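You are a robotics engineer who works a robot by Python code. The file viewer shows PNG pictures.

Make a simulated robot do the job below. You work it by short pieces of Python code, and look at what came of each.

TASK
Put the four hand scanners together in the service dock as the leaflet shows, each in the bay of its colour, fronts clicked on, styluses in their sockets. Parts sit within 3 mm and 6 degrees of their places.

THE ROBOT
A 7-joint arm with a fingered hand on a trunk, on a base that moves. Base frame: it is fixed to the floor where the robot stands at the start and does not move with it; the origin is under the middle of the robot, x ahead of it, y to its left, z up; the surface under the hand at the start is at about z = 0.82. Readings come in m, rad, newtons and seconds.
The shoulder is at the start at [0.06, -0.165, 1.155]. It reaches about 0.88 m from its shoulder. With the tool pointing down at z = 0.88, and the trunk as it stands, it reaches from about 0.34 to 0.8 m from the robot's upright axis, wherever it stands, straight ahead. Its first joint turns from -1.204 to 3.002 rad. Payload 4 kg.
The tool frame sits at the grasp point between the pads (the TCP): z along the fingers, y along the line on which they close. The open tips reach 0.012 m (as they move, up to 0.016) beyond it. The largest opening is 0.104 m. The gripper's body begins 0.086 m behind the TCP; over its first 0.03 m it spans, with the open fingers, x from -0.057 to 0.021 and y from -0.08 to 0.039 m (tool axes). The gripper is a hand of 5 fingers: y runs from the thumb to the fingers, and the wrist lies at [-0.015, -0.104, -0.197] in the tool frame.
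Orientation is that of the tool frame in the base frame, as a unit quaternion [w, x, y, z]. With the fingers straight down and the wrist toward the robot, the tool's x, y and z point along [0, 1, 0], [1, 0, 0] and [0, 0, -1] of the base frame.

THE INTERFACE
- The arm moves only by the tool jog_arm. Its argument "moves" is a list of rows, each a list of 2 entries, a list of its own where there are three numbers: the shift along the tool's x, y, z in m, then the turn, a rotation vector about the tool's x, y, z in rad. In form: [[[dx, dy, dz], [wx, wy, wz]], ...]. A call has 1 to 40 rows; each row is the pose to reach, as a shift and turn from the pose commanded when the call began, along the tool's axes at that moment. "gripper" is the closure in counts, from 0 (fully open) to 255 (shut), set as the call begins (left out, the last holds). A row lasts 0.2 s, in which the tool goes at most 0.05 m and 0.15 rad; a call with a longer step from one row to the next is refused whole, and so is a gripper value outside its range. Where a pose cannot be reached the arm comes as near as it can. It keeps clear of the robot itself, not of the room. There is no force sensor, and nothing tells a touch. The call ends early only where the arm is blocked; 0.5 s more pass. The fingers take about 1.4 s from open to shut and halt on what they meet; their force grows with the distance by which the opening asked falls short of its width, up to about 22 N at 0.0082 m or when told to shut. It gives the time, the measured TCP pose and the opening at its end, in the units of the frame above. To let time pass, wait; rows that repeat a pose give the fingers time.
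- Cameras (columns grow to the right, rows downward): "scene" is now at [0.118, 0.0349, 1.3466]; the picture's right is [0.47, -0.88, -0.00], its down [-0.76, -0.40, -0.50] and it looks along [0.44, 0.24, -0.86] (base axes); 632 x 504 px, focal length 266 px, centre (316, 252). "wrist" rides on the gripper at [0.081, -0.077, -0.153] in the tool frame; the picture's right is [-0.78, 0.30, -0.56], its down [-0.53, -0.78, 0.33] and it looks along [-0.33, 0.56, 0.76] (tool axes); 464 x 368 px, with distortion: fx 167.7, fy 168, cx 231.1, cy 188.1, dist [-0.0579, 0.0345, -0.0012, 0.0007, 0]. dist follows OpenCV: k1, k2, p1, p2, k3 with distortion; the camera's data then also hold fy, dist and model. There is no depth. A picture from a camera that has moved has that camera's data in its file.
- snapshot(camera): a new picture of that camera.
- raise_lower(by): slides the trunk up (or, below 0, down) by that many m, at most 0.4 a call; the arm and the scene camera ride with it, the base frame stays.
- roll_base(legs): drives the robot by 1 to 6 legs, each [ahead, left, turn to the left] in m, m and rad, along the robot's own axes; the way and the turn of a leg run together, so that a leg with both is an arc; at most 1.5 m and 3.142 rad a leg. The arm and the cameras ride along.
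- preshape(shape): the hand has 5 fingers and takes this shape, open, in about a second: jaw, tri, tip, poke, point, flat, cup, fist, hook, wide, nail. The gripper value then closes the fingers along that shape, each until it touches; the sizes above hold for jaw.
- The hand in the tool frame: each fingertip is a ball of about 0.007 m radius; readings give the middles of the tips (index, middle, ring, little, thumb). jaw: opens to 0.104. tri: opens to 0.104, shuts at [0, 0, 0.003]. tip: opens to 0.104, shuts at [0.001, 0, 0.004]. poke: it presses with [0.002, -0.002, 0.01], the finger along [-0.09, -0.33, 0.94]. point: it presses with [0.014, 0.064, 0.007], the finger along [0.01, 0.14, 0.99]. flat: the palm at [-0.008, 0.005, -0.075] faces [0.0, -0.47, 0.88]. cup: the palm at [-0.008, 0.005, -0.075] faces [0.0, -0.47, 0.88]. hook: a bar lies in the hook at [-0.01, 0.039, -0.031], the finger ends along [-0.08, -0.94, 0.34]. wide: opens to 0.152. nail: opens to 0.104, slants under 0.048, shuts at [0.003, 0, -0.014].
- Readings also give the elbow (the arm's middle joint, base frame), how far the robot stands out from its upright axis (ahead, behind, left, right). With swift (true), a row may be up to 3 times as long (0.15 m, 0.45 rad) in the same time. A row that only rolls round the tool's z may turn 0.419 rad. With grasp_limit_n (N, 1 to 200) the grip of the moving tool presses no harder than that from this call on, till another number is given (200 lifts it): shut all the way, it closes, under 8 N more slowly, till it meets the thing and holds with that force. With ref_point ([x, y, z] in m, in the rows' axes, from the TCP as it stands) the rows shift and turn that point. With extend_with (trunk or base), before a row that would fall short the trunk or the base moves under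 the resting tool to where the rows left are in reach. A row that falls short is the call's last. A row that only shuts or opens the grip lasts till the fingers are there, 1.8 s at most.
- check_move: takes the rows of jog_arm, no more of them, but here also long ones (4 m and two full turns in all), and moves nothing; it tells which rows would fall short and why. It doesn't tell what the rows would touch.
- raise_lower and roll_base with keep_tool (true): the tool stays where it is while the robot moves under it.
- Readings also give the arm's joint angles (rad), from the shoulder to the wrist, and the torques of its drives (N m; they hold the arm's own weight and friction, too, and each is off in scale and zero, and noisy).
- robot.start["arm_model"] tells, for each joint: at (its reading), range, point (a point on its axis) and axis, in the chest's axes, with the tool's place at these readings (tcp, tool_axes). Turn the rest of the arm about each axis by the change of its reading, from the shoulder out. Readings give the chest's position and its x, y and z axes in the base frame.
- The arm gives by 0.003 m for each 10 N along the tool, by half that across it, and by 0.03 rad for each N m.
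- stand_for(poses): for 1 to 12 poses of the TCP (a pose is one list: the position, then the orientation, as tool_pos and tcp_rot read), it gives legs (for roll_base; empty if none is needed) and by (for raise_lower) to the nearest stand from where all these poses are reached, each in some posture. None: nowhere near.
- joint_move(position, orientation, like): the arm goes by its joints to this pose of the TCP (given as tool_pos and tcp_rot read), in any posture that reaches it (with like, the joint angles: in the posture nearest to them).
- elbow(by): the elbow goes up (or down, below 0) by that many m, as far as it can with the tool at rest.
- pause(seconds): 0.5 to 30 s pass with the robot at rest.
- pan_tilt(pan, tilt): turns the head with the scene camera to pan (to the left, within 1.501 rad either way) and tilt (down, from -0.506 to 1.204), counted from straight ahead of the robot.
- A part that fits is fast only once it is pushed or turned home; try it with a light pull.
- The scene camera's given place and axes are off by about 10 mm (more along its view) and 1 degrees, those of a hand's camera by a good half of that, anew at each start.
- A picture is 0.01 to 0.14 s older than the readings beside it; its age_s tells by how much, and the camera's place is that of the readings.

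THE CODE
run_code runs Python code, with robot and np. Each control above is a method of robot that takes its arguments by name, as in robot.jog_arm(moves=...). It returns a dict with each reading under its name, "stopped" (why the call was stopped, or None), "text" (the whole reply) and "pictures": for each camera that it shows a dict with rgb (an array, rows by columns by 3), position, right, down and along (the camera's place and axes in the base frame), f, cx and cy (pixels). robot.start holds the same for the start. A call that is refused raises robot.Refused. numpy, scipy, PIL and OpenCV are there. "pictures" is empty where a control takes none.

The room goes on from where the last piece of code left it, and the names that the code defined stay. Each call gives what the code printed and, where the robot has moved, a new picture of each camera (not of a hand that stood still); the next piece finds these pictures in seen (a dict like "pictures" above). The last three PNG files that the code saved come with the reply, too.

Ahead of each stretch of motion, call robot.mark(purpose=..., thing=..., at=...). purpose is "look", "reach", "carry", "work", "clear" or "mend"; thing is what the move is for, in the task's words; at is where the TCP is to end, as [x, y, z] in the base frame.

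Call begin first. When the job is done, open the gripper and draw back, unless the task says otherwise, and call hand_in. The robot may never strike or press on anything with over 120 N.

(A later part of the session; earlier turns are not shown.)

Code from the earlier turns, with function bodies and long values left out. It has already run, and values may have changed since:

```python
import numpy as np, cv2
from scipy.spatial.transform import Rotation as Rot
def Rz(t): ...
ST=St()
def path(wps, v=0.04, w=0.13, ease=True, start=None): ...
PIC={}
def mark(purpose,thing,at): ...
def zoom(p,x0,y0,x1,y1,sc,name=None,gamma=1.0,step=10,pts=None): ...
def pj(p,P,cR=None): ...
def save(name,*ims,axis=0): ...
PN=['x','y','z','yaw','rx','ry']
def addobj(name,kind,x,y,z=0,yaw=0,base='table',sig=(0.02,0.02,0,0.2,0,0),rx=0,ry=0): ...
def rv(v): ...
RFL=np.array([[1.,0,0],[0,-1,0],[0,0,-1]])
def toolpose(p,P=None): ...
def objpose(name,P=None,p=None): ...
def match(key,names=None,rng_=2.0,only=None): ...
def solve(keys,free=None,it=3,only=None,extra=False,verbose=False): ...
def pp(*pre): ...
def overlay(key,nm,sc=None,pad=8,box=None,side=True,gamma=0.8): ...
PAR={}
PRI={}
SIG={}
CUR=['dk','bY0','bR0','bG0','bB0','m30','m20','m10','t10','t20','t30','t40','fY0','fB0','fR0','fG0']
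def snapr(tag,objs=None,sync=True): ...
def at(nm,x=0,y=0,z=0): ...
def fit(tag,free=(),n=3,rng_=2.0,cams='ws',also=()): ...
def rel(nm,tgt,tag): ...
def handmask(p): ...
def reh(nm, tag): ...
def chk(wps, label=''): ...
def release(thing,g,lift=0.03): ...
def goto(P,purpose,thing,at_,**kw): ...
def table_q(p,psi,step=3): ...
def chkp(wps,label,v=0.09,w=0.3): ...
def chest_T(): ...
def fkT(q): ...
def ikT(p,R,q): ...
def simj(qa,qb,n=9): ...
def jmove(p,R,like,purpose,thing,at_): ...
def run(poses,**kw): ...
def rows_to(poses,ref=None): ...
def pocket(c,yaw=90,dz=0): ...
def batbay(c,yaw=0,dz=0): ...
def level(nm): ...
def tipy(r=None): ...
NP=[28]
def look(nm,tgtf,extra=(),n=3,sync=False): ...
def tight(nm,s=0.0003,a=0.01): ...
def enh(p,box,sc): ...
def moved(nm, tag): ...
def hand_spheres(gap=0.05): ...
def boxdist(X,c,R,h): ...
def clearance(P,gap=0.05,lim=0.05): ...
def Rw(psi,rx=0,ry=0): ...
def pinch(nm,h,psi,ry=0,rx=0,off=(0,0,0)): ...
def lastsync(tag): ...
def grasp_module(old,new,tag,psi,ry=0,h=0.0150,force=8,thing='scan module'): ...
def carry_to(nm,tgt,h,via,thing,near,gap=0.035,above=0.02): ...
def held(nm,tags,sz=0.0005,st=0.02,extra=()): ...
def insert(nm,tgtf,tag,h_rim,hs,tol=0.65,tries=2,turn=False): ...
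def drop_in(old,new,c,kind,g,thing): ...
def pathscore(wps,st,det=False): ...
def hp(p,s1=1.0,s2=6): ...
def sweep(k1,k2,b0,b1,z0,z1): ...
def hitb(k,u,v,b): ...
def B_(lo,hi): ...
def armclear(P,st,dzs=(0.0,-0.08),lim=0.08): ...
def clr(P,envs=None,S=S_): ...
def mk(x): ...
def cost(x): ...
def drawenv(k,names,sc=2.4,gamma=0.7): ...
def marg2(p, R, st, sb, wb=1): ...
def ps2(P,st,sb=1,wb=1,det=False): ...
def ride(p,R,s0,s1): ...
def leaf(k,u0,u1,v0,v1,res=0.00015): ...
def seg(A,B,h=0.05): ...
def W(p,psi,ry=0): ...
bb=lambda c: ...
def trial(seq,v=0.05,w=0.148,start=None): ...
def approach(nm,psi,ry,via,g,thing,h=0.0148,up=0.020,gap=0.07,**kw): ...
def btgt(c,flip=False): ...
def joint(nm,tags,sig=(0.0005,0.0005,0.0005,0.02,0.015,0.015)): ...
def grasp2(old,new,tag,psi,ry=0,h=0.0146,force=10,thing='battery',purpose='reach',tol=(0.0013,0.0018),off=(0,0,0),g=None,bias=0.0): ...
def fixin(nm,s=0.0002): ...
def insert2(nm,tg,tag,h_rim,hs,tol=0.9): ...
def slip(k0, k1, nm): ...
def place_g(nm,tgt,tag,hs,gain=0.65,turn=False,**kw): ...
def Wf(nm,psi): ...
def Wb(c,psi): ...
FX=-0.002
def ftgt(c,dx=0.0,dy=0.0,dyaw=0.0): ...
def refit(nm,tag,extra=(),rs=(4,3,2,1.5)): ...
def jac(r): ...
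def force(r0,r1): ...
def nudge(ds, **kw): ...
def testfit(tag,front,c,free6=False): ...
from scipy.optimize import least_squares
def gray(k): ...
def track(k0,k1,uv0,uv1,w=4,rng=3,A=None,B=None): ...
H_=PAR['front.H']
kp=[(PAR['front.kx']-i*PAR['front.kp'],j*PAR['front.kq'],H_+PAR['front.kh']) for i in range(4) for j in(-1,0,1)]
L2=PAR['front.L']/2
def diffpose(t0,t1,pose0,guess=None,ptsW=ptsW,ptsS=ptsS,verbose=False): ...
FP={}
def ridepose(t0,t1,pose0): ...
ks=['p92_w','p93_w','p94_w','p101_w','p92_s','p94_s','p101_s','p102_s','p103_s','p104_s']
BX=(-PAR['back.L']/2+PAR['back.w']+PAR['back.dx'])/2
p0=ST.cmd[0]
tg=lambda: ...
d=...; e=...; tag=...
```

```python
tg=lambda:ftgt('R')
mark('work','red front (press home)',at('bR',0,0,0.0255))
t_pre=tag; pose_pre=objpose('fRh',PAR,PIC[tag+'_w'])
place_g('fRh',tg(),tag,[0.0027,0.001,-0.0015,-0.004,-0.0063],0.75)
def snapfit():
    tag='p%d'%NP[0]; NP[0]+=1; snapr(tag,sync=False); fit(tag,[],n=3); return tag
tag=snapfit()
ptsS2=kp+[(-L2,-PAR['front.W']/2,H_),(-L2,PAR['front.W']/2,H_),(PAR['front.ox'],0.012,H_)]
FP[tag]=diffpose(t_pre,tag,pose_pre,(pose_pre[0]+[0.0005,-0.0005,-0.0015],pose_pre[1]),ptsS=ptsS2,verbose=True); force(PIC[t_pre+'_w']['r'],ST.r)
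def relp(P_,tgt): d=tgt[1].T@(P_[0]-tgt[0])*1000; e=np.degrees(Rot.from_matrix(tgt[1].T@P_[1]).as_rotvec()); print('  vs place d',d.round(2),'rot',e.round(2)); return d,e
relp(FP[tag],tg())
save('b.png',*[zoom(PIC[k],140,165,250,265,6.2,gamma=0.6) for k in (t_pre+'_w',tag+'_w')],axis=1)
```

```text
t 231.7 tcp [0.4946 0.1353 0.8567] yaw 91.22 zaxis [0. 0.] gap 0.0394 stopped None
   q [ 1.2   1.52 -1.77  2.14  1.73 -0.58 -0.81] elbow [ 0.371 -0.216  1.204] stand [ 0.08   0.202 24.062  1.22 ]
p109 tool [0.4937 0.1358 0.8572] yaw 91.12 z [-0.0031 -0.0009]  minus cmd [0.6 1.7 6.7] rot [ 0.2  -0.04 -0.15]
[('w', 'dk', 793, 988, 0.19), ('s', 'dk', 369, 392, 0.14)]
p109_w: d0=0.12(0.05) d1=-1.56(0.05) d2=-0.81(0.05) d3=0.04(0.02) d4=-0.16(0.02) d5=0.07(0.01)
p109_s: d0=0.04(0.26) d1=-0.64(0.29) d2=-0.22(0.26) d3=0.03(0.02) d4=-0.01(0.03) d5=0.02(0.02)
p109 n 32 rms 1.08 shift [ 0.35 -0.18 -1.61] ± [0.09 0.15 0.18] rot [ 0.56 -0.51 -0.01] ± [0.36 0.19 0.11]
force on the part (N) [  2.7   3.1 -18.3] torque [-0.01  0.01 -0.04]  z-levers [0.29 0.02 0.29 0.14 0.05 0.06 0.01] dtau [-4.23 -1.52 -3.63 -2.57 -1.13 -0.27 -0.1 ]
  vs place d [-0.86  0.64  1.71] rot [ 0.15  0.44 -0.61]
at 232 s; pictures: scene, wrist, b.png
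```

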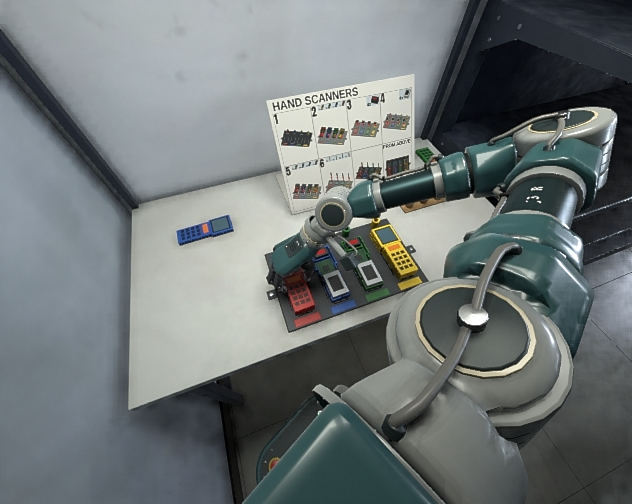

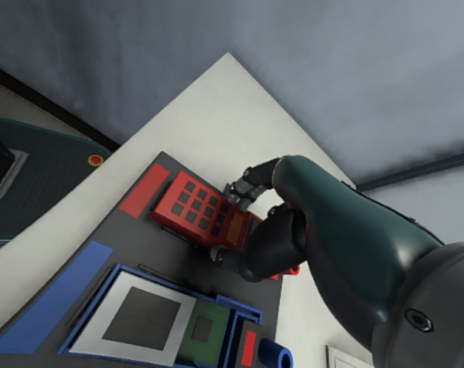

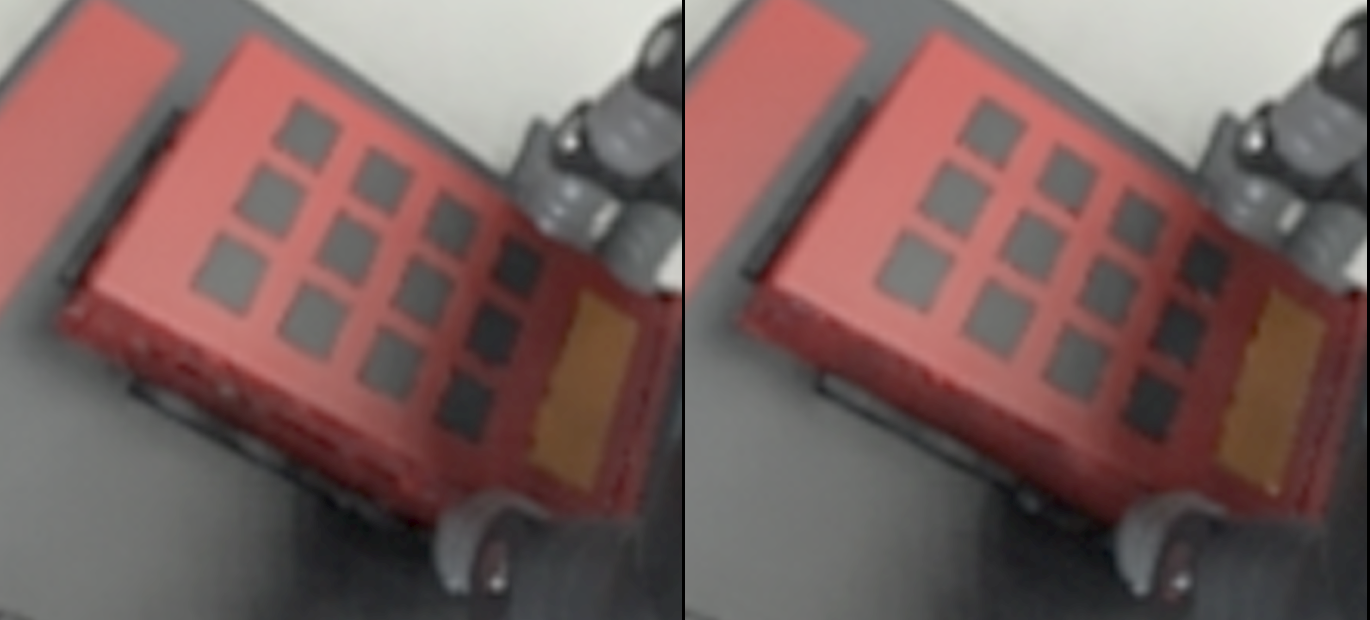

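```python
def pull(thing,c,unload,up=0.0062):
    mark('work',thing+' (light pull)',at('b'+c,0,0,0.030))
    nudge([(0,0,unload/2),(0,0,unload)])
    nudge([(0,0,up/2),(0,0,up)],grasp_limit_n=8)
    return snapfit()
t_press=tag
tag=pull('red front','R',0.0068)
FP[tag]=diffpose(t_pre,tag,pose_pre,ridepose(t_pre,tag,pose_pre),ptsS=ptsS2,verbose=True); force(PIC[t_pre+'_w']['r'],ST.r); relp(FP[tag],tg()); print(ST.r['fingertips'])
save('b.png',*[zoom(PIC[k],140,165,250,265,6.2,gamma=0.6) for k in (t_press+'_w',tag+'_w')],axis=1)
save('a.png',*[zoom(PIC[k],268,250,325,325,8,gamma=0.7) for k in (t_pre+'_s',t_press+'_s',tag+'_s')],axis=1)
```

```text
t 232.5 tcp [0.4936 0.134  0.859 ] yaw 91.22 zaxis [-0.0059  0.0012] gap 0.0382 stopped None
   q [ 1.2   1.52 -1.76  2.14  1.74 -0.59 -0.82] elbow [ 0.368 -0.22   1.201] stand [ 0.082  0.203 24.082  1.221]
t 233.5 tcp [0.4936 0.1353 0.8647] yaw 91.22 zaxis [-0.0063 -0.0007] gap 0.0416 stopped None
   q [ 1.21  1.53 -1.75  2.16  1.73 -0.6  -0.8 ] elbow [ 0.368 -0.216  1.205] stand [ 0.083  0.203 24.066  1.221]
p110 tool [0.4927 0.135  0.8636] yaw 91.29 z [-0.0056 -0.0016]  minus cmd [-0.4  0.9  0.1] rot [0.16 0.1  0.02]
[('w', 'dk', 749, 982, 0.22), ('s', 'dk', 376, 387, 0.14)]
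p110_w: d0=0.58(0.06) d1=-0.38(0.05) d2=0.88(0.05) d3=0.13(0.02) d4=-0.18(0.02) d5=0.01(0.01)
p110_s: d0=0.00(0.26) d1=-0.82(0.29) d2=-0.26(0.26) d3=0.04(0.02) d4=-0.01(0.03) d5=0.02(0.02)
p110 n 32 rms 1.28 shift [ 0.4  -0.58  2.73] ± [0.08 0.16 0.18] rot [ 1.03 -0.32 -0.53] ± [0.43 0.21 0.12]
force on the part (N) [ 0.2  1.8 -0.4] torque [ 0.    0.01 -0.  ]  z-levers [0.29 0.02 0.29 0.14 0.05 0.06 0.01] dtau [ 0.38 -0.89  0.19  0.15  0.13  0.26  0.01]
  vs place d [-0.82  0.23  6.05] rot [ 0.63  0.62 -1.11]
[[0.0078, 0.0267, 0.0042], [-0.0086, 0.0275, 0.0044], [-0.0251, -0.0051, -0.0656], [-0.0372, -0.0048, -0.0713], [0.001, -0.0301, 0.003]]
at 234 s; pictures: scene, wrist, b.png, a.png
```

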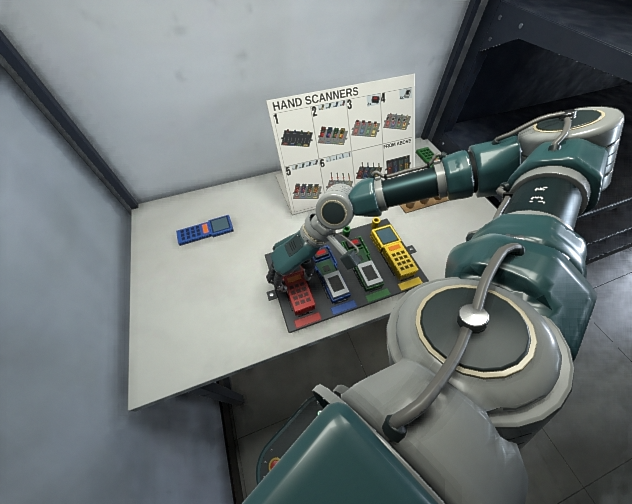

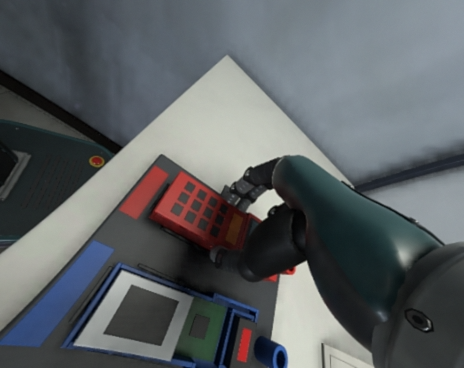

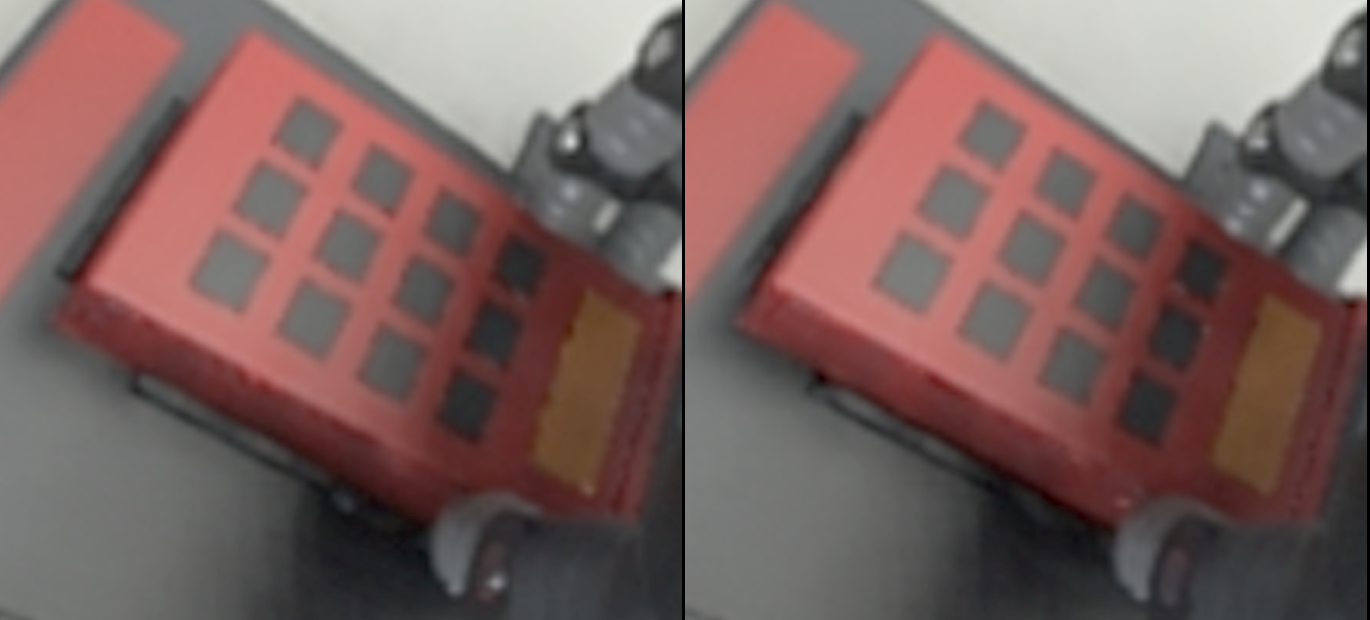

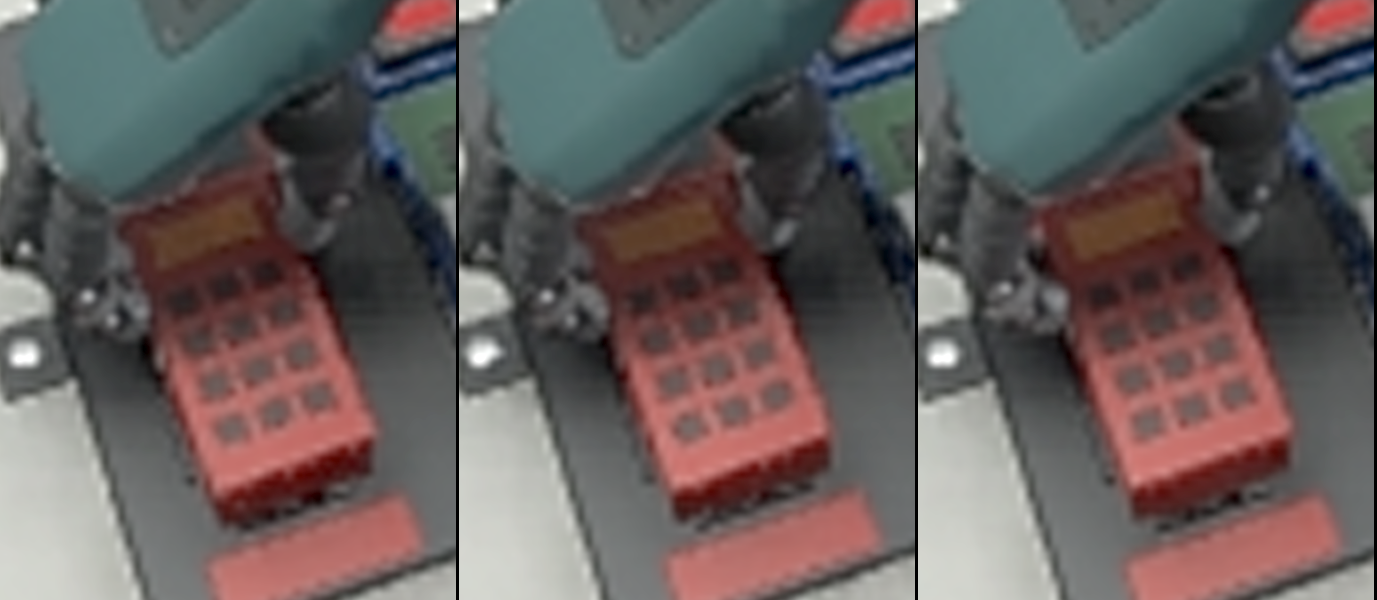

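```python
def setback(thing,c,dz,dx=0,dy=0,dyaw=0):
    mark('work',thing+' (set back in its bay)',at('b'+c,0,0,0.0255)); p0,R0_=ST.cmd
    run([(p0+[dx/2,dy/2,-dz/2],Rz(np.radians(dyaw/2))@R0_),(p0+[dx,dy,-dz],Rz(np.radians(dyaw))@R0_)])
    return snapfit()
tag=setback('red scanner','R',0.0055,0.0004,0,-0.7)
FP[tag]=diffpose(t_press,tag,FP[t_press],ptsS=ptsS2); d,e=relp(FP[tag],tg())
if d[2]<2.6 and abs(e[1])<1:
    release('red scanner',101)
    addobj('fR','front',d[0]/1000,d[1]/1000,0.0018,e[2],'bR',(0.003,0.003,0.003,0.05,0.02,0.02)); CUR[CUR.index('fRh')]='fR'
    for o in ('tR','mR'): CUR.remove(o)
    tag=snapfit(); lastsync(tag); p0=ST.cmd[0]
    G=at('fB0',FX-0.001,0,0.011)
    P=path([(p0[0]+0.001,p0[1]+0.001,0.885,90,0,0),(0.62,0.235,0.915,45,0,0),(G[0],G[1],G[2]+0.045,1.5,0,0),(G[0],G[1],G[2]+0.026,1.5,0,0)],v=0.045,w=0.145); clearance(P,0.064); print(len(P))
    goto(P,'reach','blue front',G)
    tag=look('fB0',None,extra=['fR'])
    save('a.png',overlay(tag+'_w','fB0',gamma=0.8))
    save('b.png',overlay(tag+'_s','fR',gamma=0.8,sc=9))
```

```text
t 234.4 tcp [0.4952 0.1337 0.8593] yaw 90.63 zaxis [-0.0059  0.0013] gap 0.0407 stopped None
   q [ 1.2   1.52 -1.76  2.15  1.73 -0.59 -0.8 ] elbow [ 0.37  -0.214  1.203] stand [ 0.083  0.203 24.074  1.221]
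p111 tool [0.4944 0.1343 0.8593] yaw 90.73 z [-0.0054 -0.0016]  minus cmd [1.  0.2 1.3] rot [0.16 0.09 0.16]
[('w', 'dk', 793, 988, 0.21), ('s', 'dk', 367, 376, 0.13)]
p111_w: d0=-0.04(0.05) d1=-1.37(0.05) d2=-0.12(0.05) d3=0.22(0.02) d4=-0.17(0.02) d5=0.04(0.01)
p111_s: d0=0.02(0.26) d1=-0.84(0.29) d2=-0.31(0.26) d3=0.04(0.02) d4=-0.02(0.03) d5=0.02(0.02)
p111 n 32 rms 0.99 shift [ 1.18 -0.93  0.56] ± [0.07 0.13 0.15] rot [ 0.09  0.04 -0.46] ± [0.34 0.15 0.11]
  vs place d [ 0.3  -0.33  2.27] rot [ 0.24  0.47 -1.07]
t 235.9 tcp [0.494  0.1349 0.8605] yaw 90.63 zaxis [-0.0059  0.0013] gap 0.0638 stopped None
   q [ 1.2   1.52 -1.76  2.15  1.73 -0.59 -0.8 ] elbow [ 0.369 -0.216  1.203] stand [ 0.082  0.203 24.074  1.221]
   tips [[0.009, 0.0384, 0.0036], [-0.0083, 0.0376, 0.0048], [-0.0255, -0.0078, -0.0557], [-0.0354, -0.0075, -0.063], [0.0001, -0.0404, 0.0034]]
p112 tool [0.4947 0.1345 0.8602] yaw 90.81 z [-0.0064 -0.0004]  minus cmd [1.3 0.5 2.2] rot [0.23 0.15 0.23]
[('w', 'dk', 783, 991, 0.21), ('s', 'dk', 376, 391, 0.14)]
p112_w: d0=-1.88(0.07) d1=-0.38(0.09) d2=-0.33(0.06) d3=0.07(0.03) d4=-0.16(0.02) d5=-0.01(0.01)
p112_s: d0=-0.04(0.26) d1=-0.81(0.29) d2=-0.37(0.26) d3=0.04(0.02) d4=-0.02(0.03) d5=0.02(0.02)
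clearance {}
14
t 239.2 tcp [0.7552 0.3194 0.8632] yaw 1.48 zaxis [ 0.0005 -0.0044] gap 0.0635 stopped None
   q [ 1.28  0.65 -1.58  1.44  0.7  -1.18  1.41] elbow [0.526 0.02  1.138] stand [ 0.084  0.204 24.066  1.219]
p113 tool [0.7552 0.3196 0.8631] yaw 1.53 z [ 0.0006 -0.0067]  minus cmd [ 1.4 -0.4  3.3] rot [-0.39 -0.04  0.03]
[('w', 'fB0', 385, 418, 0.23), ('s', 'dk', 447, 468, 0.13), ('s', 'fB0', 146, 146, 0.09), ('s', 'fR', 274, 275, 0.1)]
p113_w: d0=-0.28(0.28) d1=-1.19(0.23) d2=-0.01(0.25) d3=-0.01(0.04) d4=0.00(0.04) d5=-0.01(0.04)
p113_s: d0=0.20(0.27) d1=-0.82(0.23) d2=-0.01(0.33) d3=0.05(0.02) d4=0.01(0.03) d5=0.02(0.02)
fB0: x=753.72(0.25) y=316.92(0.20) yaw=-88.67(0.09)
fR: x=0.94(0.92) y=-0.95(0.24) z=1.37(1.71) yaw=-1.34(0.15) rx=-0.45(0.69) ry=-0.33(0.43)
at 239 s; pictures: scene, wrist, a.png, b.png
```

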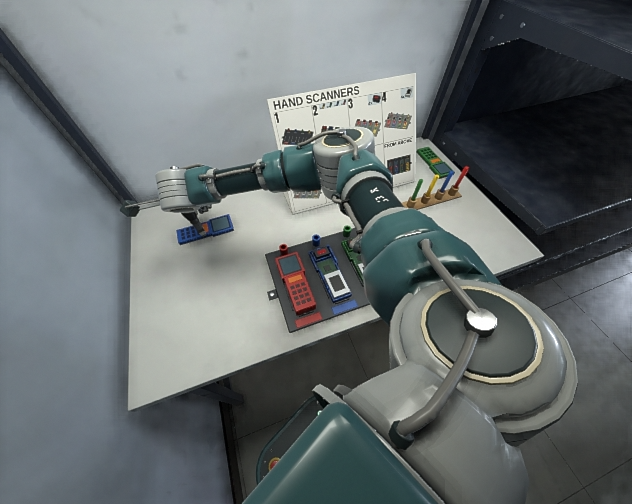

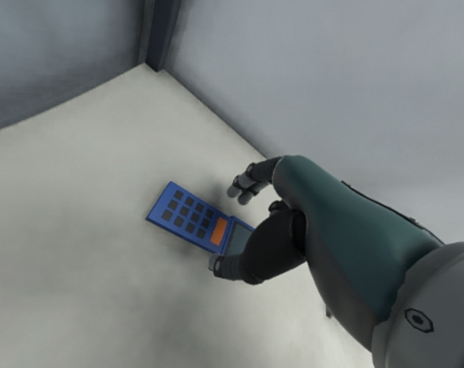

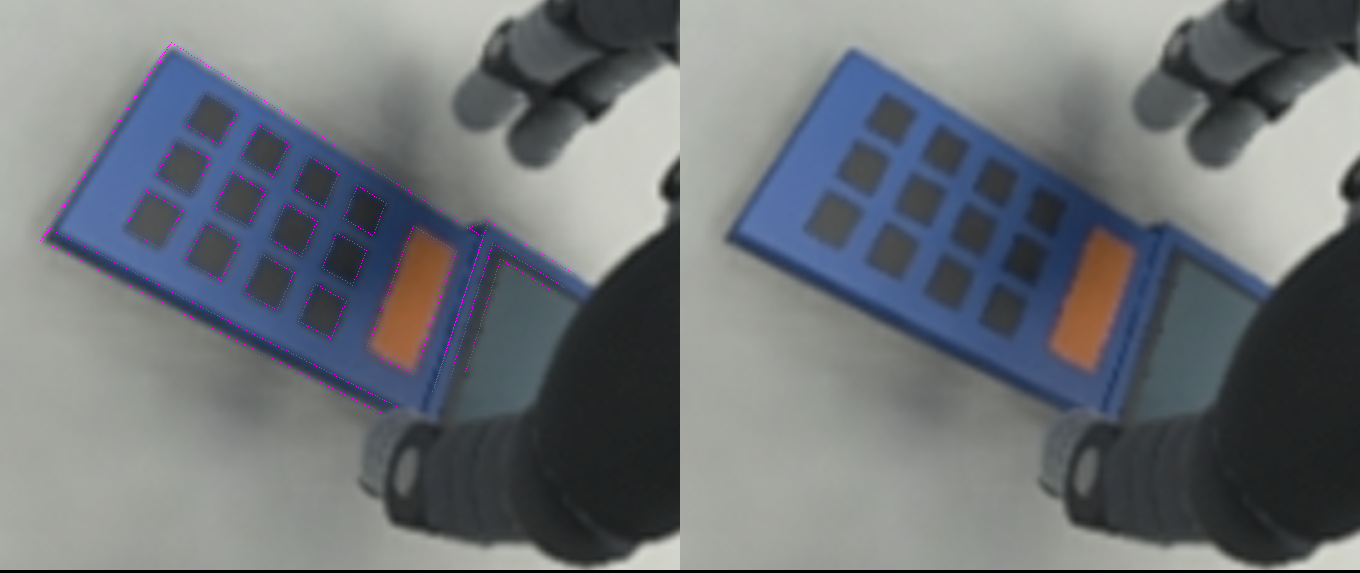

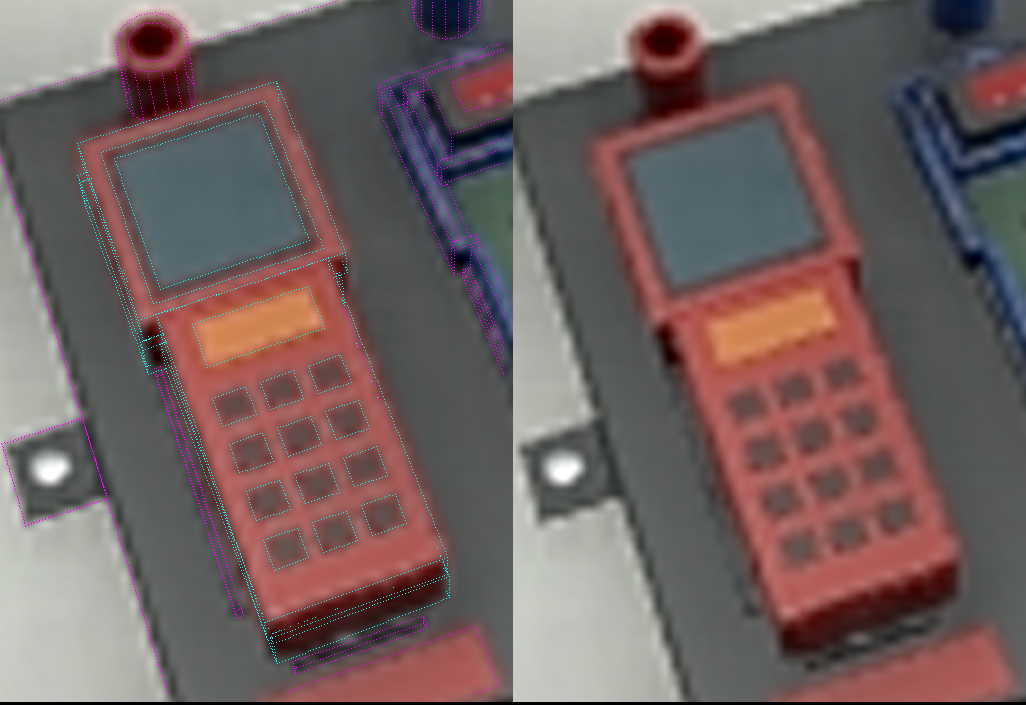

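```python
tag=grasp2('fB0','fBh',tag,1.35,0,h=0.0078,force=20,thing='blue front',tol=(0.0009,0.003),off=(-0.003,0,0))
if 'fBh' in CUR:
    p0=ST.cmd[0]; t_grip=tag
    tg=lambda:ftgt('B',0.0003,-0.0003)
    carry_to('fBh',tg(),0.020,[(p0[0]-0.003,p0[1]-0.002,0.864,2,0,0),(0.62,0.19,0.912,42,0,0)],'blue front',near=90,gap=0.045,above=0.016)
    fixin('fBh',0.0008); SIG['fBh.ry']=SIG['fBh.rx']=0.05; SIG['fBh.yaw']=0.03
    tag,d,e=look('fBh',tg)
    save('a.png',overlay(tag+'_w','fBh',gamma=0.7,pad=14,sc=4.6),overlay(tag+'_s','fBh',gamma=0.7,pad=8,sc=8))
```

```text
t 240.2 tcp [0.7545 0.3223 0.8327] yaw 0.97 zaxis [0.0034 0.0022] gap 0.0635 stopped None
   q [ 1.22  0.62 -1.59  1.39  0.65 -1.14  1.44] elbow [0.524 0.026 1.121] stand [ 0.084  0.205 24.074  1.219]
p114 tool [0.7547 0.323  0.8325] yaw 0.86 z [0.0032 0.0049]  minus cmd [ 1.   3.1 -1.4] rot [ 0.28 -0.18 -0.49]
[('w', 'fB0', 350, 390, 0.27), ('s', 'dk', 367, 369, 0.14), ('s', 'fB0', 70, 70, 0.1)]
p114_w: d0=-0.69(0.29) d1=-1.66(0.31) d2=0.53(0.24) d3=-0.02(0.04) d4=-0.00(0.04) d5=-0.01(0.04)
p114_s: d0=0.21(0.27) d1=-0.97(0.23) d2=-0.12(0.33) d3=0.06(0.02) d4=0.01(0.03) d5=0.01(0.02)
fB0: x=753.97(0.26) y=317.25(0.30) yaw=-88.93(0.11)
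   off the grasp point [ 0.2  1.8 -1.1]
t 240.9 tcp [0.754  0.3222 0.8327] yaw 0.97 zaxis [0.0006 0.0028] gap 0.053 stopped None
   q [ 1.22  0.62 -1.58  1.39  0.66 -1.14  1.44] elbow [0.524 0.026 1.121] stand [ 0.084  0.205 24.074  1.217]
   tips [[0.0094, 0.0314, 0.0039], [-0.0088, 0.0304, 0.004], [-0.0255, -0.0071, -0.0557], [-0.0357, -0.0089, -0.0623], [-0.0006, -0.0368, 0.0027]]
p115 tool [0.7543 0.3237 0.8327] yaw 0.95 z [-0.0026  0.003 ]  minus cmd [ 0.6  3.8 -1.2] rot [ 0.17  0.15 -0.4 ]
[('w', 'fB0', 372, 381, 0.33), ('s', 'dk', 379, 390, 0.12), ('s', 'fB0', 76, 76, 0.11)]
p115_w: d0=-0.68(0.29) d1=-2.72(0.31) d2=-0.02(0.23) d3=-0.02(0.04) d4=0.00(0.04) d5=-0.01(0.04)
p115_s: d0=0.08(0.27) d1=-0.87(0.23) d2=0.13(0.33) d3=0.06(0.02) d4=0.01(0.03) d5=0.01(0.02)
fB0: x=752.42(0.26) y=317.21(0.30) yaw=-88.14(0.10)
fBh: x=-5.23(0.00) y=1.44(0.00) z=-9.76(0.00) yaw=-179.09(0.00) rx=-0.14(0.00) ry=0.16(0.00)
tipy 0.0029500000000000012
[ 0.4913  0.044   0.8766 90.1249  0.1447  0.1551]
clearance {}
14 rows
t 244.4 tcp [0.4917 0.0448 0.8724] yaw 90.16 zaxis [0. 0.] gap 0.0388 stopped None
   q [ 1.26  1.77 -1.8   2.1   2.02 -0.71 -1.21] elbow [ 0.297 -0.246  1.227] stand [ 0.082  0.202 24.074  1.216]
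p116 tool [0.4917 0.044  0.8721] yaw 90.09 z [-0.0002 -0.0008]  minus cmd [ 0.4 -0.1 -4.5] rot [ 0.1  -0.14 -0.04]
[('w', 'dk', 916, 1160, 0.24), ('w', 'fBh', 288, 357, 0.46), ('s', 'dk', 462, 502, 0.14), ('s', 'fBh', 37, 93, 0.29)]
p116_w: d0=-0.44(0.08) d1=1.03(0.09) d2=0.16(0.06) d3=0.08(0.03) d4=-0.15(0.03) d5=0.10(0.01)
p116_s: d0=0.00(0.29) d1=-0.40(0.29) d2=-0.18(0.29) d3=0.01(0.03) d4=0.00(0.03) d5=0.01(0.02)
fBh: x=-5.35(0.14) y=2.51(0.26) z=-8.85(0.31) yaw=-179.97(0.21) rx=-4.98(0.66) ry=-2.18(0.35)
  fBh vs place: d(mm) [ 0.17 -0.92 16.31] rot xyz(deg) [ 5.03  2.01 -0.81]
at 244 s; pictures: scene, wrist, a.png
```

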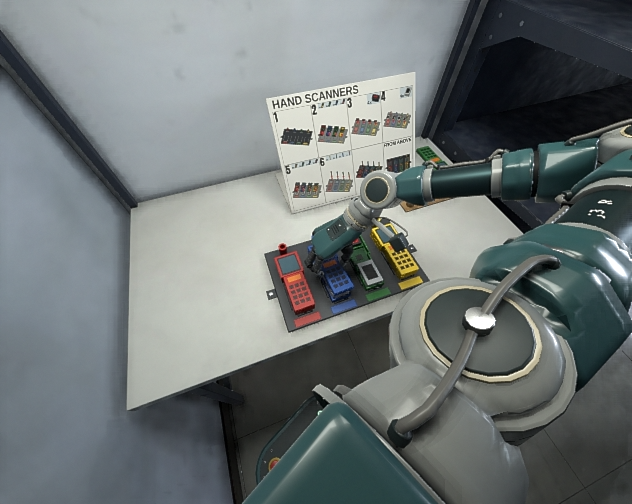

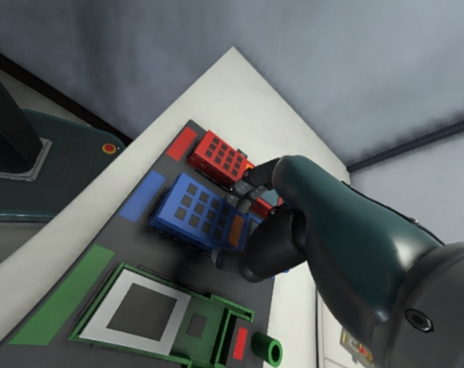

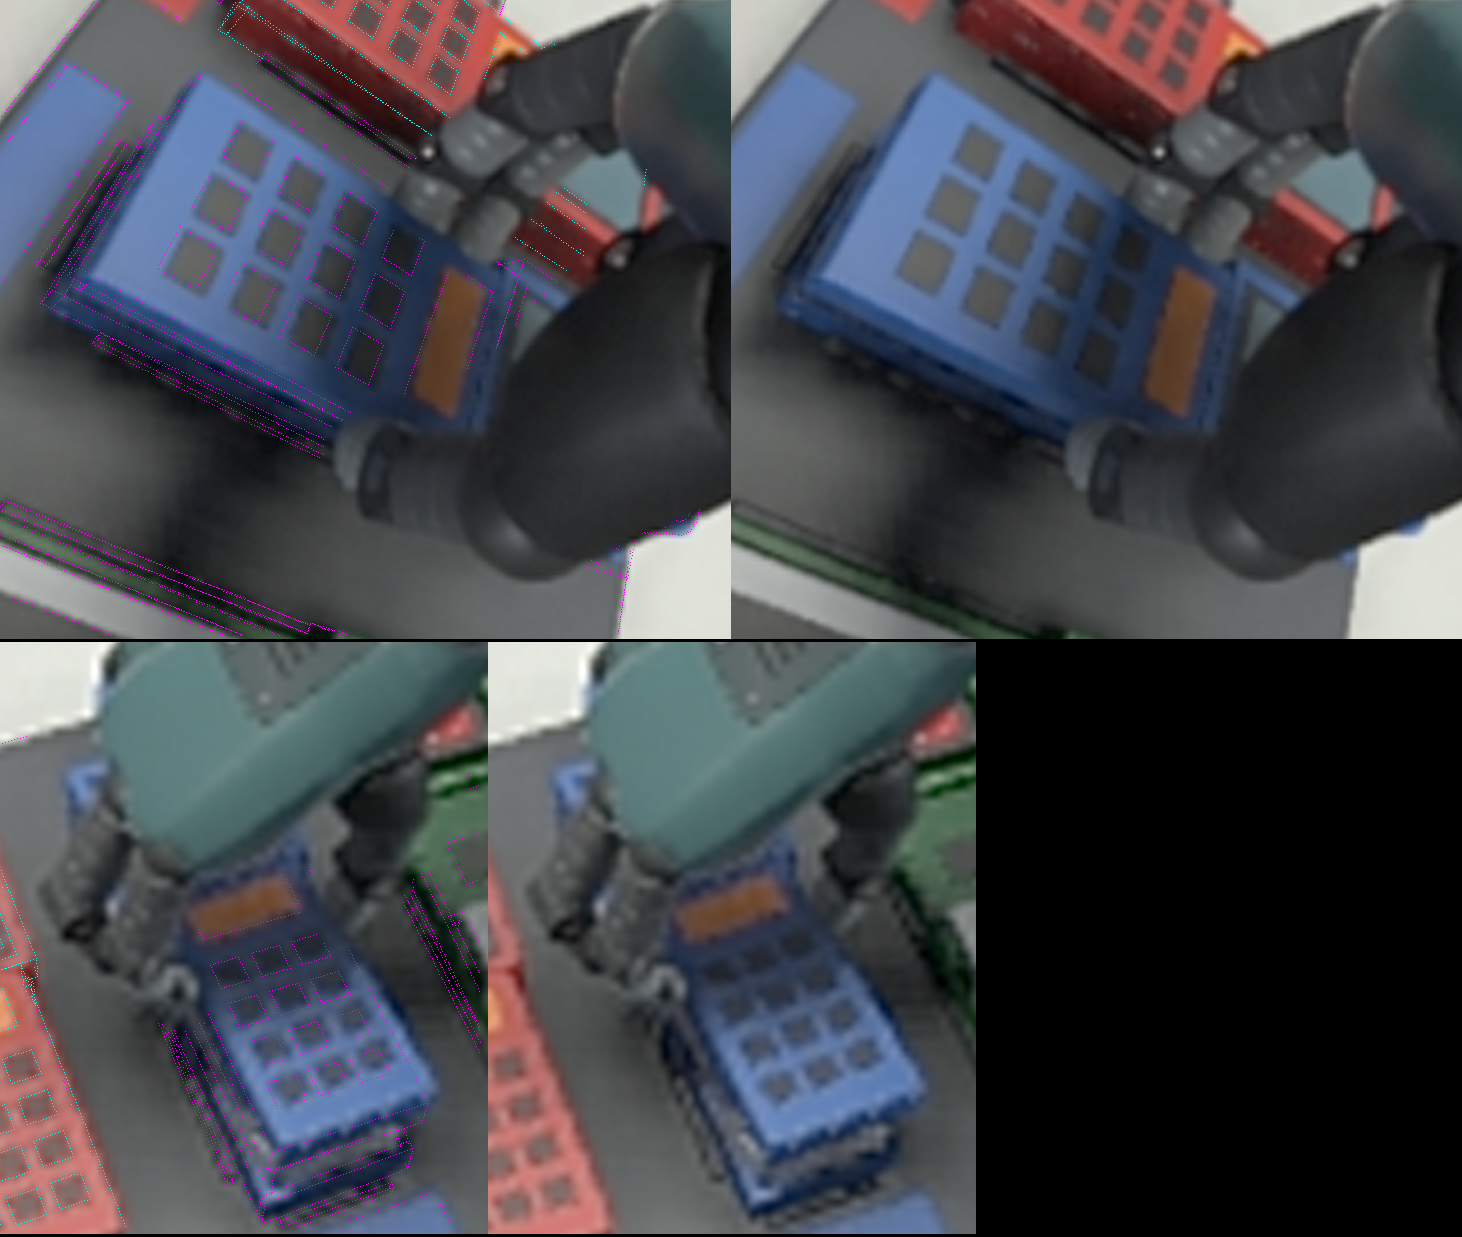

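```python
print(ST.r['fingertips'])
best=None; sv={n_:PAR['fBh.'+n_] for n_ in PN}
for ry0 in (-2,-5,-8):
    for n_,v_ in zip(PN,(-0.0052,0.0015,-0.0098,np.radians(-180),0,np.radians(ry0))): PAR['fBh.'+n_]=PRI['fBh.'+n_]=v_
    for n_,s_ in zip(PN,(0.002,0.001,0.002,0.03,0.05,0.1)): SIG['fBh.'+n_]=s_
    refit('fBh',tag,rs=(3,2,2,1.5,1.5)); rel('fBh',tg(),tag)
save('a.png',overlay(tag+'_w','fBh',gamma=0.6,pad=14,sc=4.6),overlay(tag+'_s','fBh',gamma=0.6,pad=8,sc=8))
```

```text
[[0.0089, 0.0251, 0.0039], [-0.0087, 0.0256, 0.005], [-0.0253, -0.0051, -0.0644], [-0.0368, -0.0047, -0.0696], [-0.0001, -0.0319, 0.0021]]
[('w', 'fBh', 314, 361, 0.46), ('s', 'fBh', 76, 93, 0.13)]
fBh: x=-5.04(0.13) y=3.55(0.23) z=-8.67(0.24) yaw=-178.92(0.17) rx=-1.14(0.49) ry=-4.68(0.21)
  fBh vs place: d(mm) [-0.18 -1.97 16.45] rot xyz(deg) [1.25 4.51 0.24]
[('w', 'fBh', 294, 353, 0.42), ('s', 'fBh', 75, 91, 0.14)]
fBh: x=-5.02(0.13) y=3.37(0.23) z=-9.23(0.24) yaw=-178.70(0.18) rx=-0.84(0.48) ry=-5.14(0.21)
  fBh vs place: d(mm) [-0.2  -1.78 15.91] rot xyz(deg) [0.97 4.98 0.46]
[('w', 'fBh', 120, 170, 0.61), ('s', 'fBh', 47, 87, 0.4)]
fBh: x=-2.90(0.24) y=2.49(0.40) z=-10.28(0.46) yaw=-179.57(0.40) rx=2.74(0.69) ry=-14.60(0.40)
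  fBh vs place: d(mm) [-2.32 -0.92 14.81] rot xyz(deg) [-2.54 14.48 -0.4 ]
at 244 s; pictures: a.png
```

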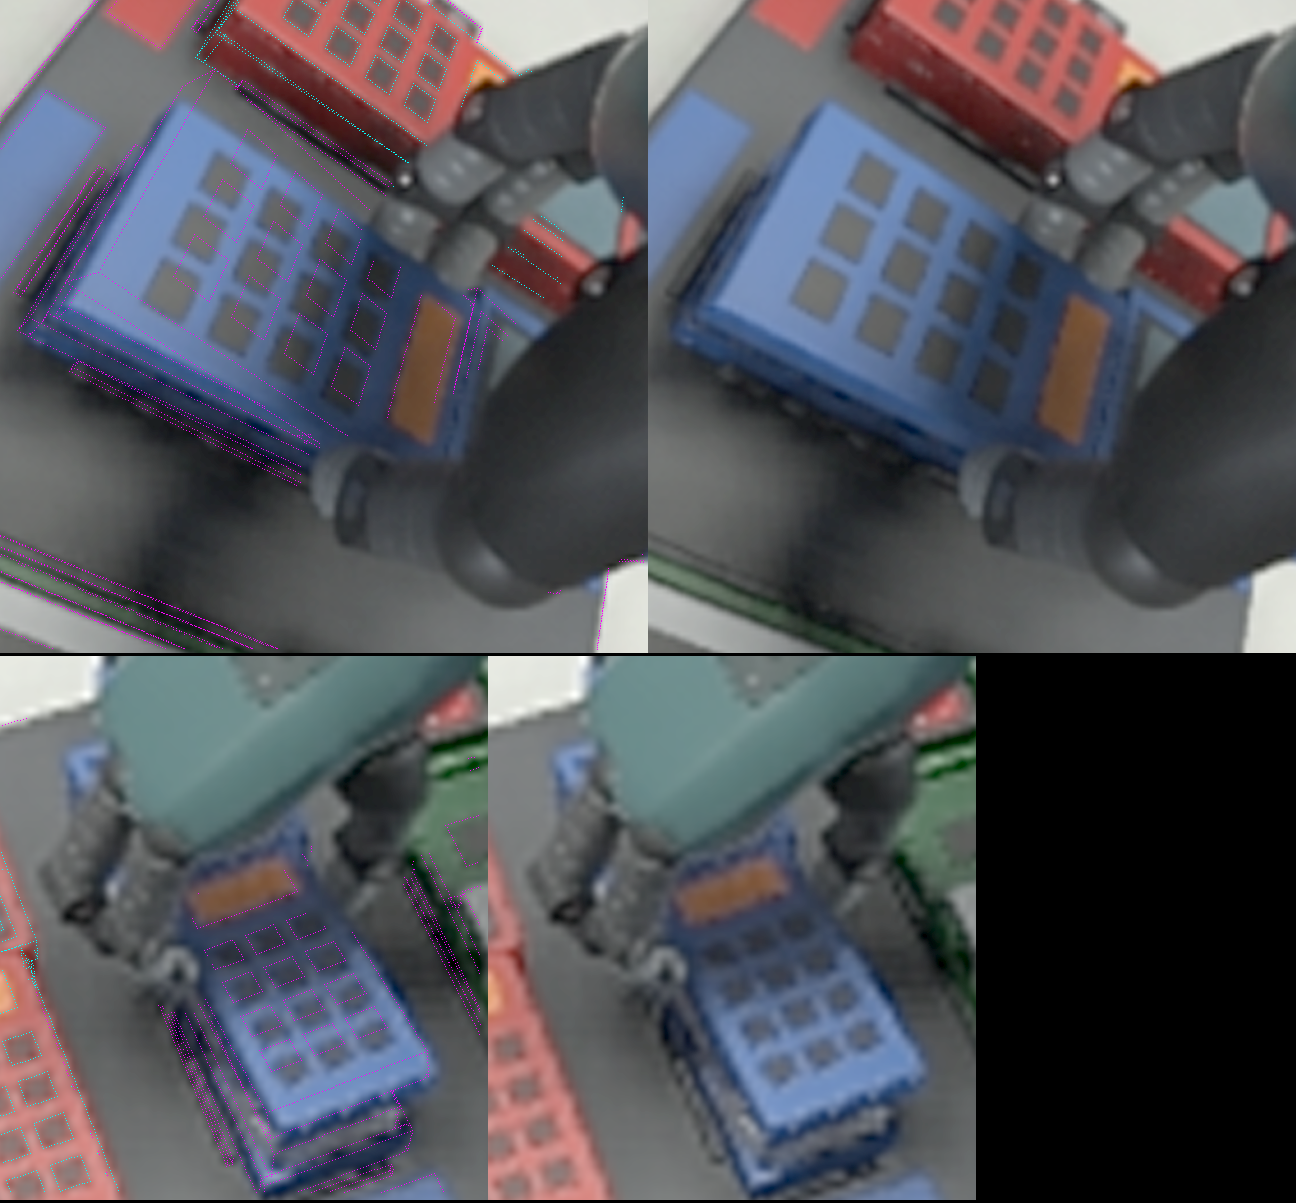

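```python
for n_,v_ in zip(PN,(-0.0050,0.0032,-0.0092,np.radians(-178.8),np.radians(-0.8),np.radians(-5))): PAR['fBh.'+n_]=PRI['fBh.'+n_]=v_
g_=objpose('fBh',PAR,PIC[tag+'_w']); pose_tab=objpose('fB0',PAR,PIC[t_grip+'_w'])
ptsW2=kp+[(-L2,PAR['front.W']/2,H_),(-L2,-PAR['front.W']/2,H_),(PAR['front.ox']-0.0066,-0.016,H_),(PAR['front.ox']-0.0066,0.016,H_),(PAR['front.ox']+0.0066,0.016,H_),(PAR['front.ox']+0.0066,-0.016,H_)]
def diffpose2(t0,t1,pose0,guess,pts,w=3.5):
    t,R=pose0; k0,k1=t0+'_w',t1+'_w'; A,B=[PIC[k]['rgb'].astype(np.float32)@np.array([-0.5,0,1.0],np.float32) for k in (k0,k1)]
    uv0=pj(PIC[k0],t+np.array(pts)@R.T); uv1=pj(PIC[k1],guess[0]+np.array(pts)@guess[1].T); obs=[]
    for p,a,b in zip(pts,uv0,uv1):
        u,q=track(k0,k1,a,b,w,2,A,B)
        if q>0.8: obs.append((p,u))
    def f(x):
        Rr=rv(x[3:])@guess[1]; return np.concatenate([(pj(PIC[k1],(guess[0]+x[:3]+Rr@np.array(p))[None])[0]-u)/0.15 for p,u in obs])
    s=least_squares(f,np.zeros(6),loss='soft_l1',x_scale=[1e-3]*3+[1e-2]*3); sd=np.sqrt(np.diag(np.linalg.inv(s.jac.T@s.jac)))
    print('n',len(obs),'rms %.2f'%np.sqrt(np.mean(s.fun**2)),'±',(sd[:3]*1000).round(2),np.degrees(sd[3:]).round(2)); return guess[0]+s.x[:3],rv(s.x[3:])@guess[1]
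Pp=diffpose2(t_grip,tag,pose_tab,g_,ptsW2); relp(Pp,tg()); relp(g_,tg())
def setin(nm,tag,Pp):
    t0,R0_=toolpose(PIC[tag+'_w']); R0_=R0_@RFL; tl=R0_.T@(Pp[0]-t0); Rl=R0_.T@Pp[1]; yw=np.arctan2(Rl[1,0],Rl[0,0]); e=Rot.from_matrix(Rl@Rz(yw).T).as_rotvec()
    for n_,v_ in zip(PN,(*tl,yw+e[2],e[0],e[1])): PAR[nm+'.'+n_]=PRI[nm+'.'+n_]=v_
    pp(nm)
setin('fBh',tag,Pp)
save('a.png',overlay(tag+'_w','fBh',gamma=0.6,pad=14,sc=4.6),overlay(tag+'_s','fBh',gamma=0.6,pad=8,sc=8))
```

```text
n 17 rms 2.29 ± [0.28 0.3  0.49] [0.56 0.44 0.17]
  vs place d [-0.43 -1.6  14.88] rot [-0.51  5.87  1.37]
  vs place d [-0.24 -1.67 15.89] rot [0.93 4.83 0.36]
fBh: x=-4.80(0.24) y=3.13(0.40) z=-10.21(0.46) yaw=-177.79(0.40) rx=0.71(0.69) ry=-6.01(0.40)
at 244 s; pictures: a.png
```

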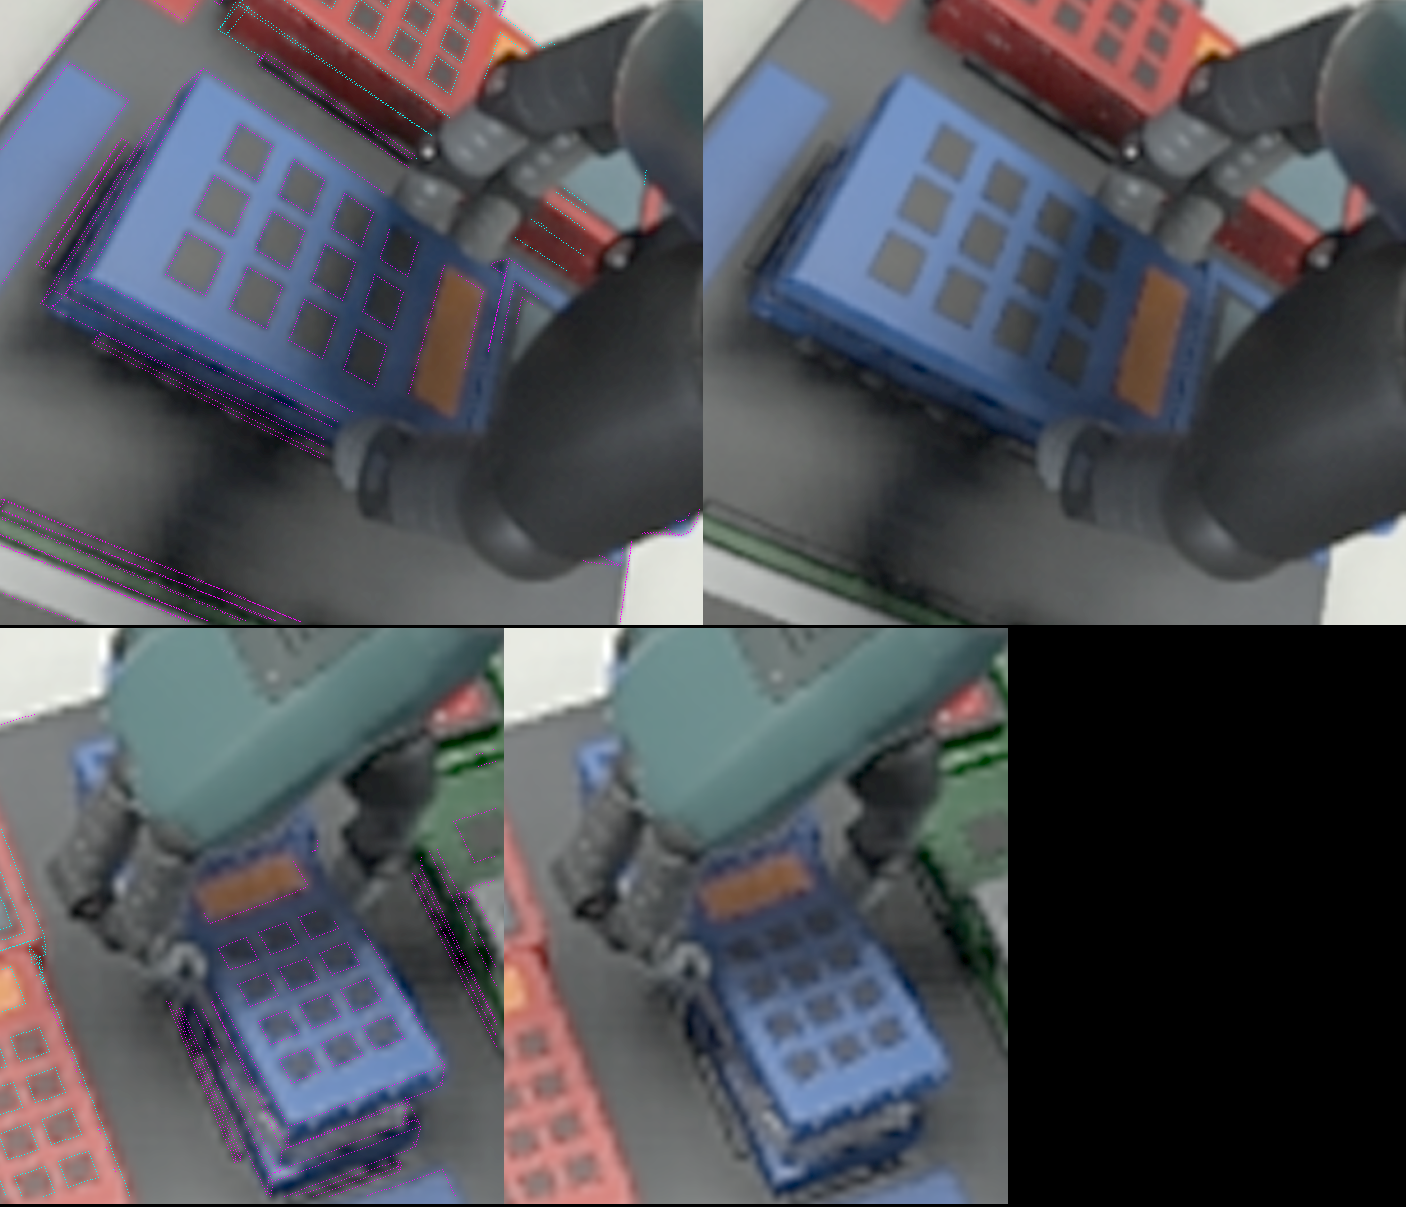

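```python
t_old=tag
for n_,v_ in zip(PN,(-0.0050,0.0032,-0.0094,np.radians(-178.5),np.radians(-0.3),np.radians(-5.3))): PAR['fBh.'+n_]=PRI['fBh.'+n_]=v_
for n_,s_ in zip(PN,(0.001,0.0005,0.001,0.02,0.02,0.05)): SIG['fBh.'+n_]=s_
tag,d,e=look('fBh',tg,n=5)
print(np.abs(PIC[tag+'_w']['rgb'][165:265,140:250].astype(float)-PIC[t_old+'_w']['rgb'][165:265,140:250]).mean())
save('a.png',overlay(tag+'_w','fBh',gamma=0.6,box=(145,165,255,265),sc=6.3))
save('b.png',*[zoom(PIC[k],145,165,255,265,6.3,gamma=0.6) for k in ('p115_w',tag+'_w')],axis=1)
```

```text
p117 tool [0.4917 0.044  0.8721] yaw 90.09 z [-0.0002 -0.0008]  minus cmd [ 0.4 -0.1 -4.5] rot [ 0.1  -0.14 -0.04]
[('w', 'dk', 924, 1160, 0.25), ('w', 'fBh', 301, 350, 0.39), ('s', 'dk', 462, 500, 0.14), ('s', 'fBh', 75, 92, 0.12)]
p117_w: d0=-0.47(0.08) d1=1.00(0.09) d2=0.12(0.06) d3=0.08(0.03) d4=-0.16(0.02) d5=0.11(0.01)
p117_s: d0=0.11(0.29) d1=-0.38(0.29) d2=-0.21(0.29) d3=0.00(0.03) d4=0.01(0.03) d5=0.02(0.02)
fBh: x=-5.16(0.13) y=3.35(0.20) z=-9.29(0.23) yaw=-178.40(0.17) rx=-0.15(0.42) ry=-5.02(0.21)
  fBh vs place: d(mm) [-0.06 -1.78 15.83] rot xyz(deg) [0.29 4.86 0.76]
2.407636363636364
at 244 s; pictures: a.png, b.png
```

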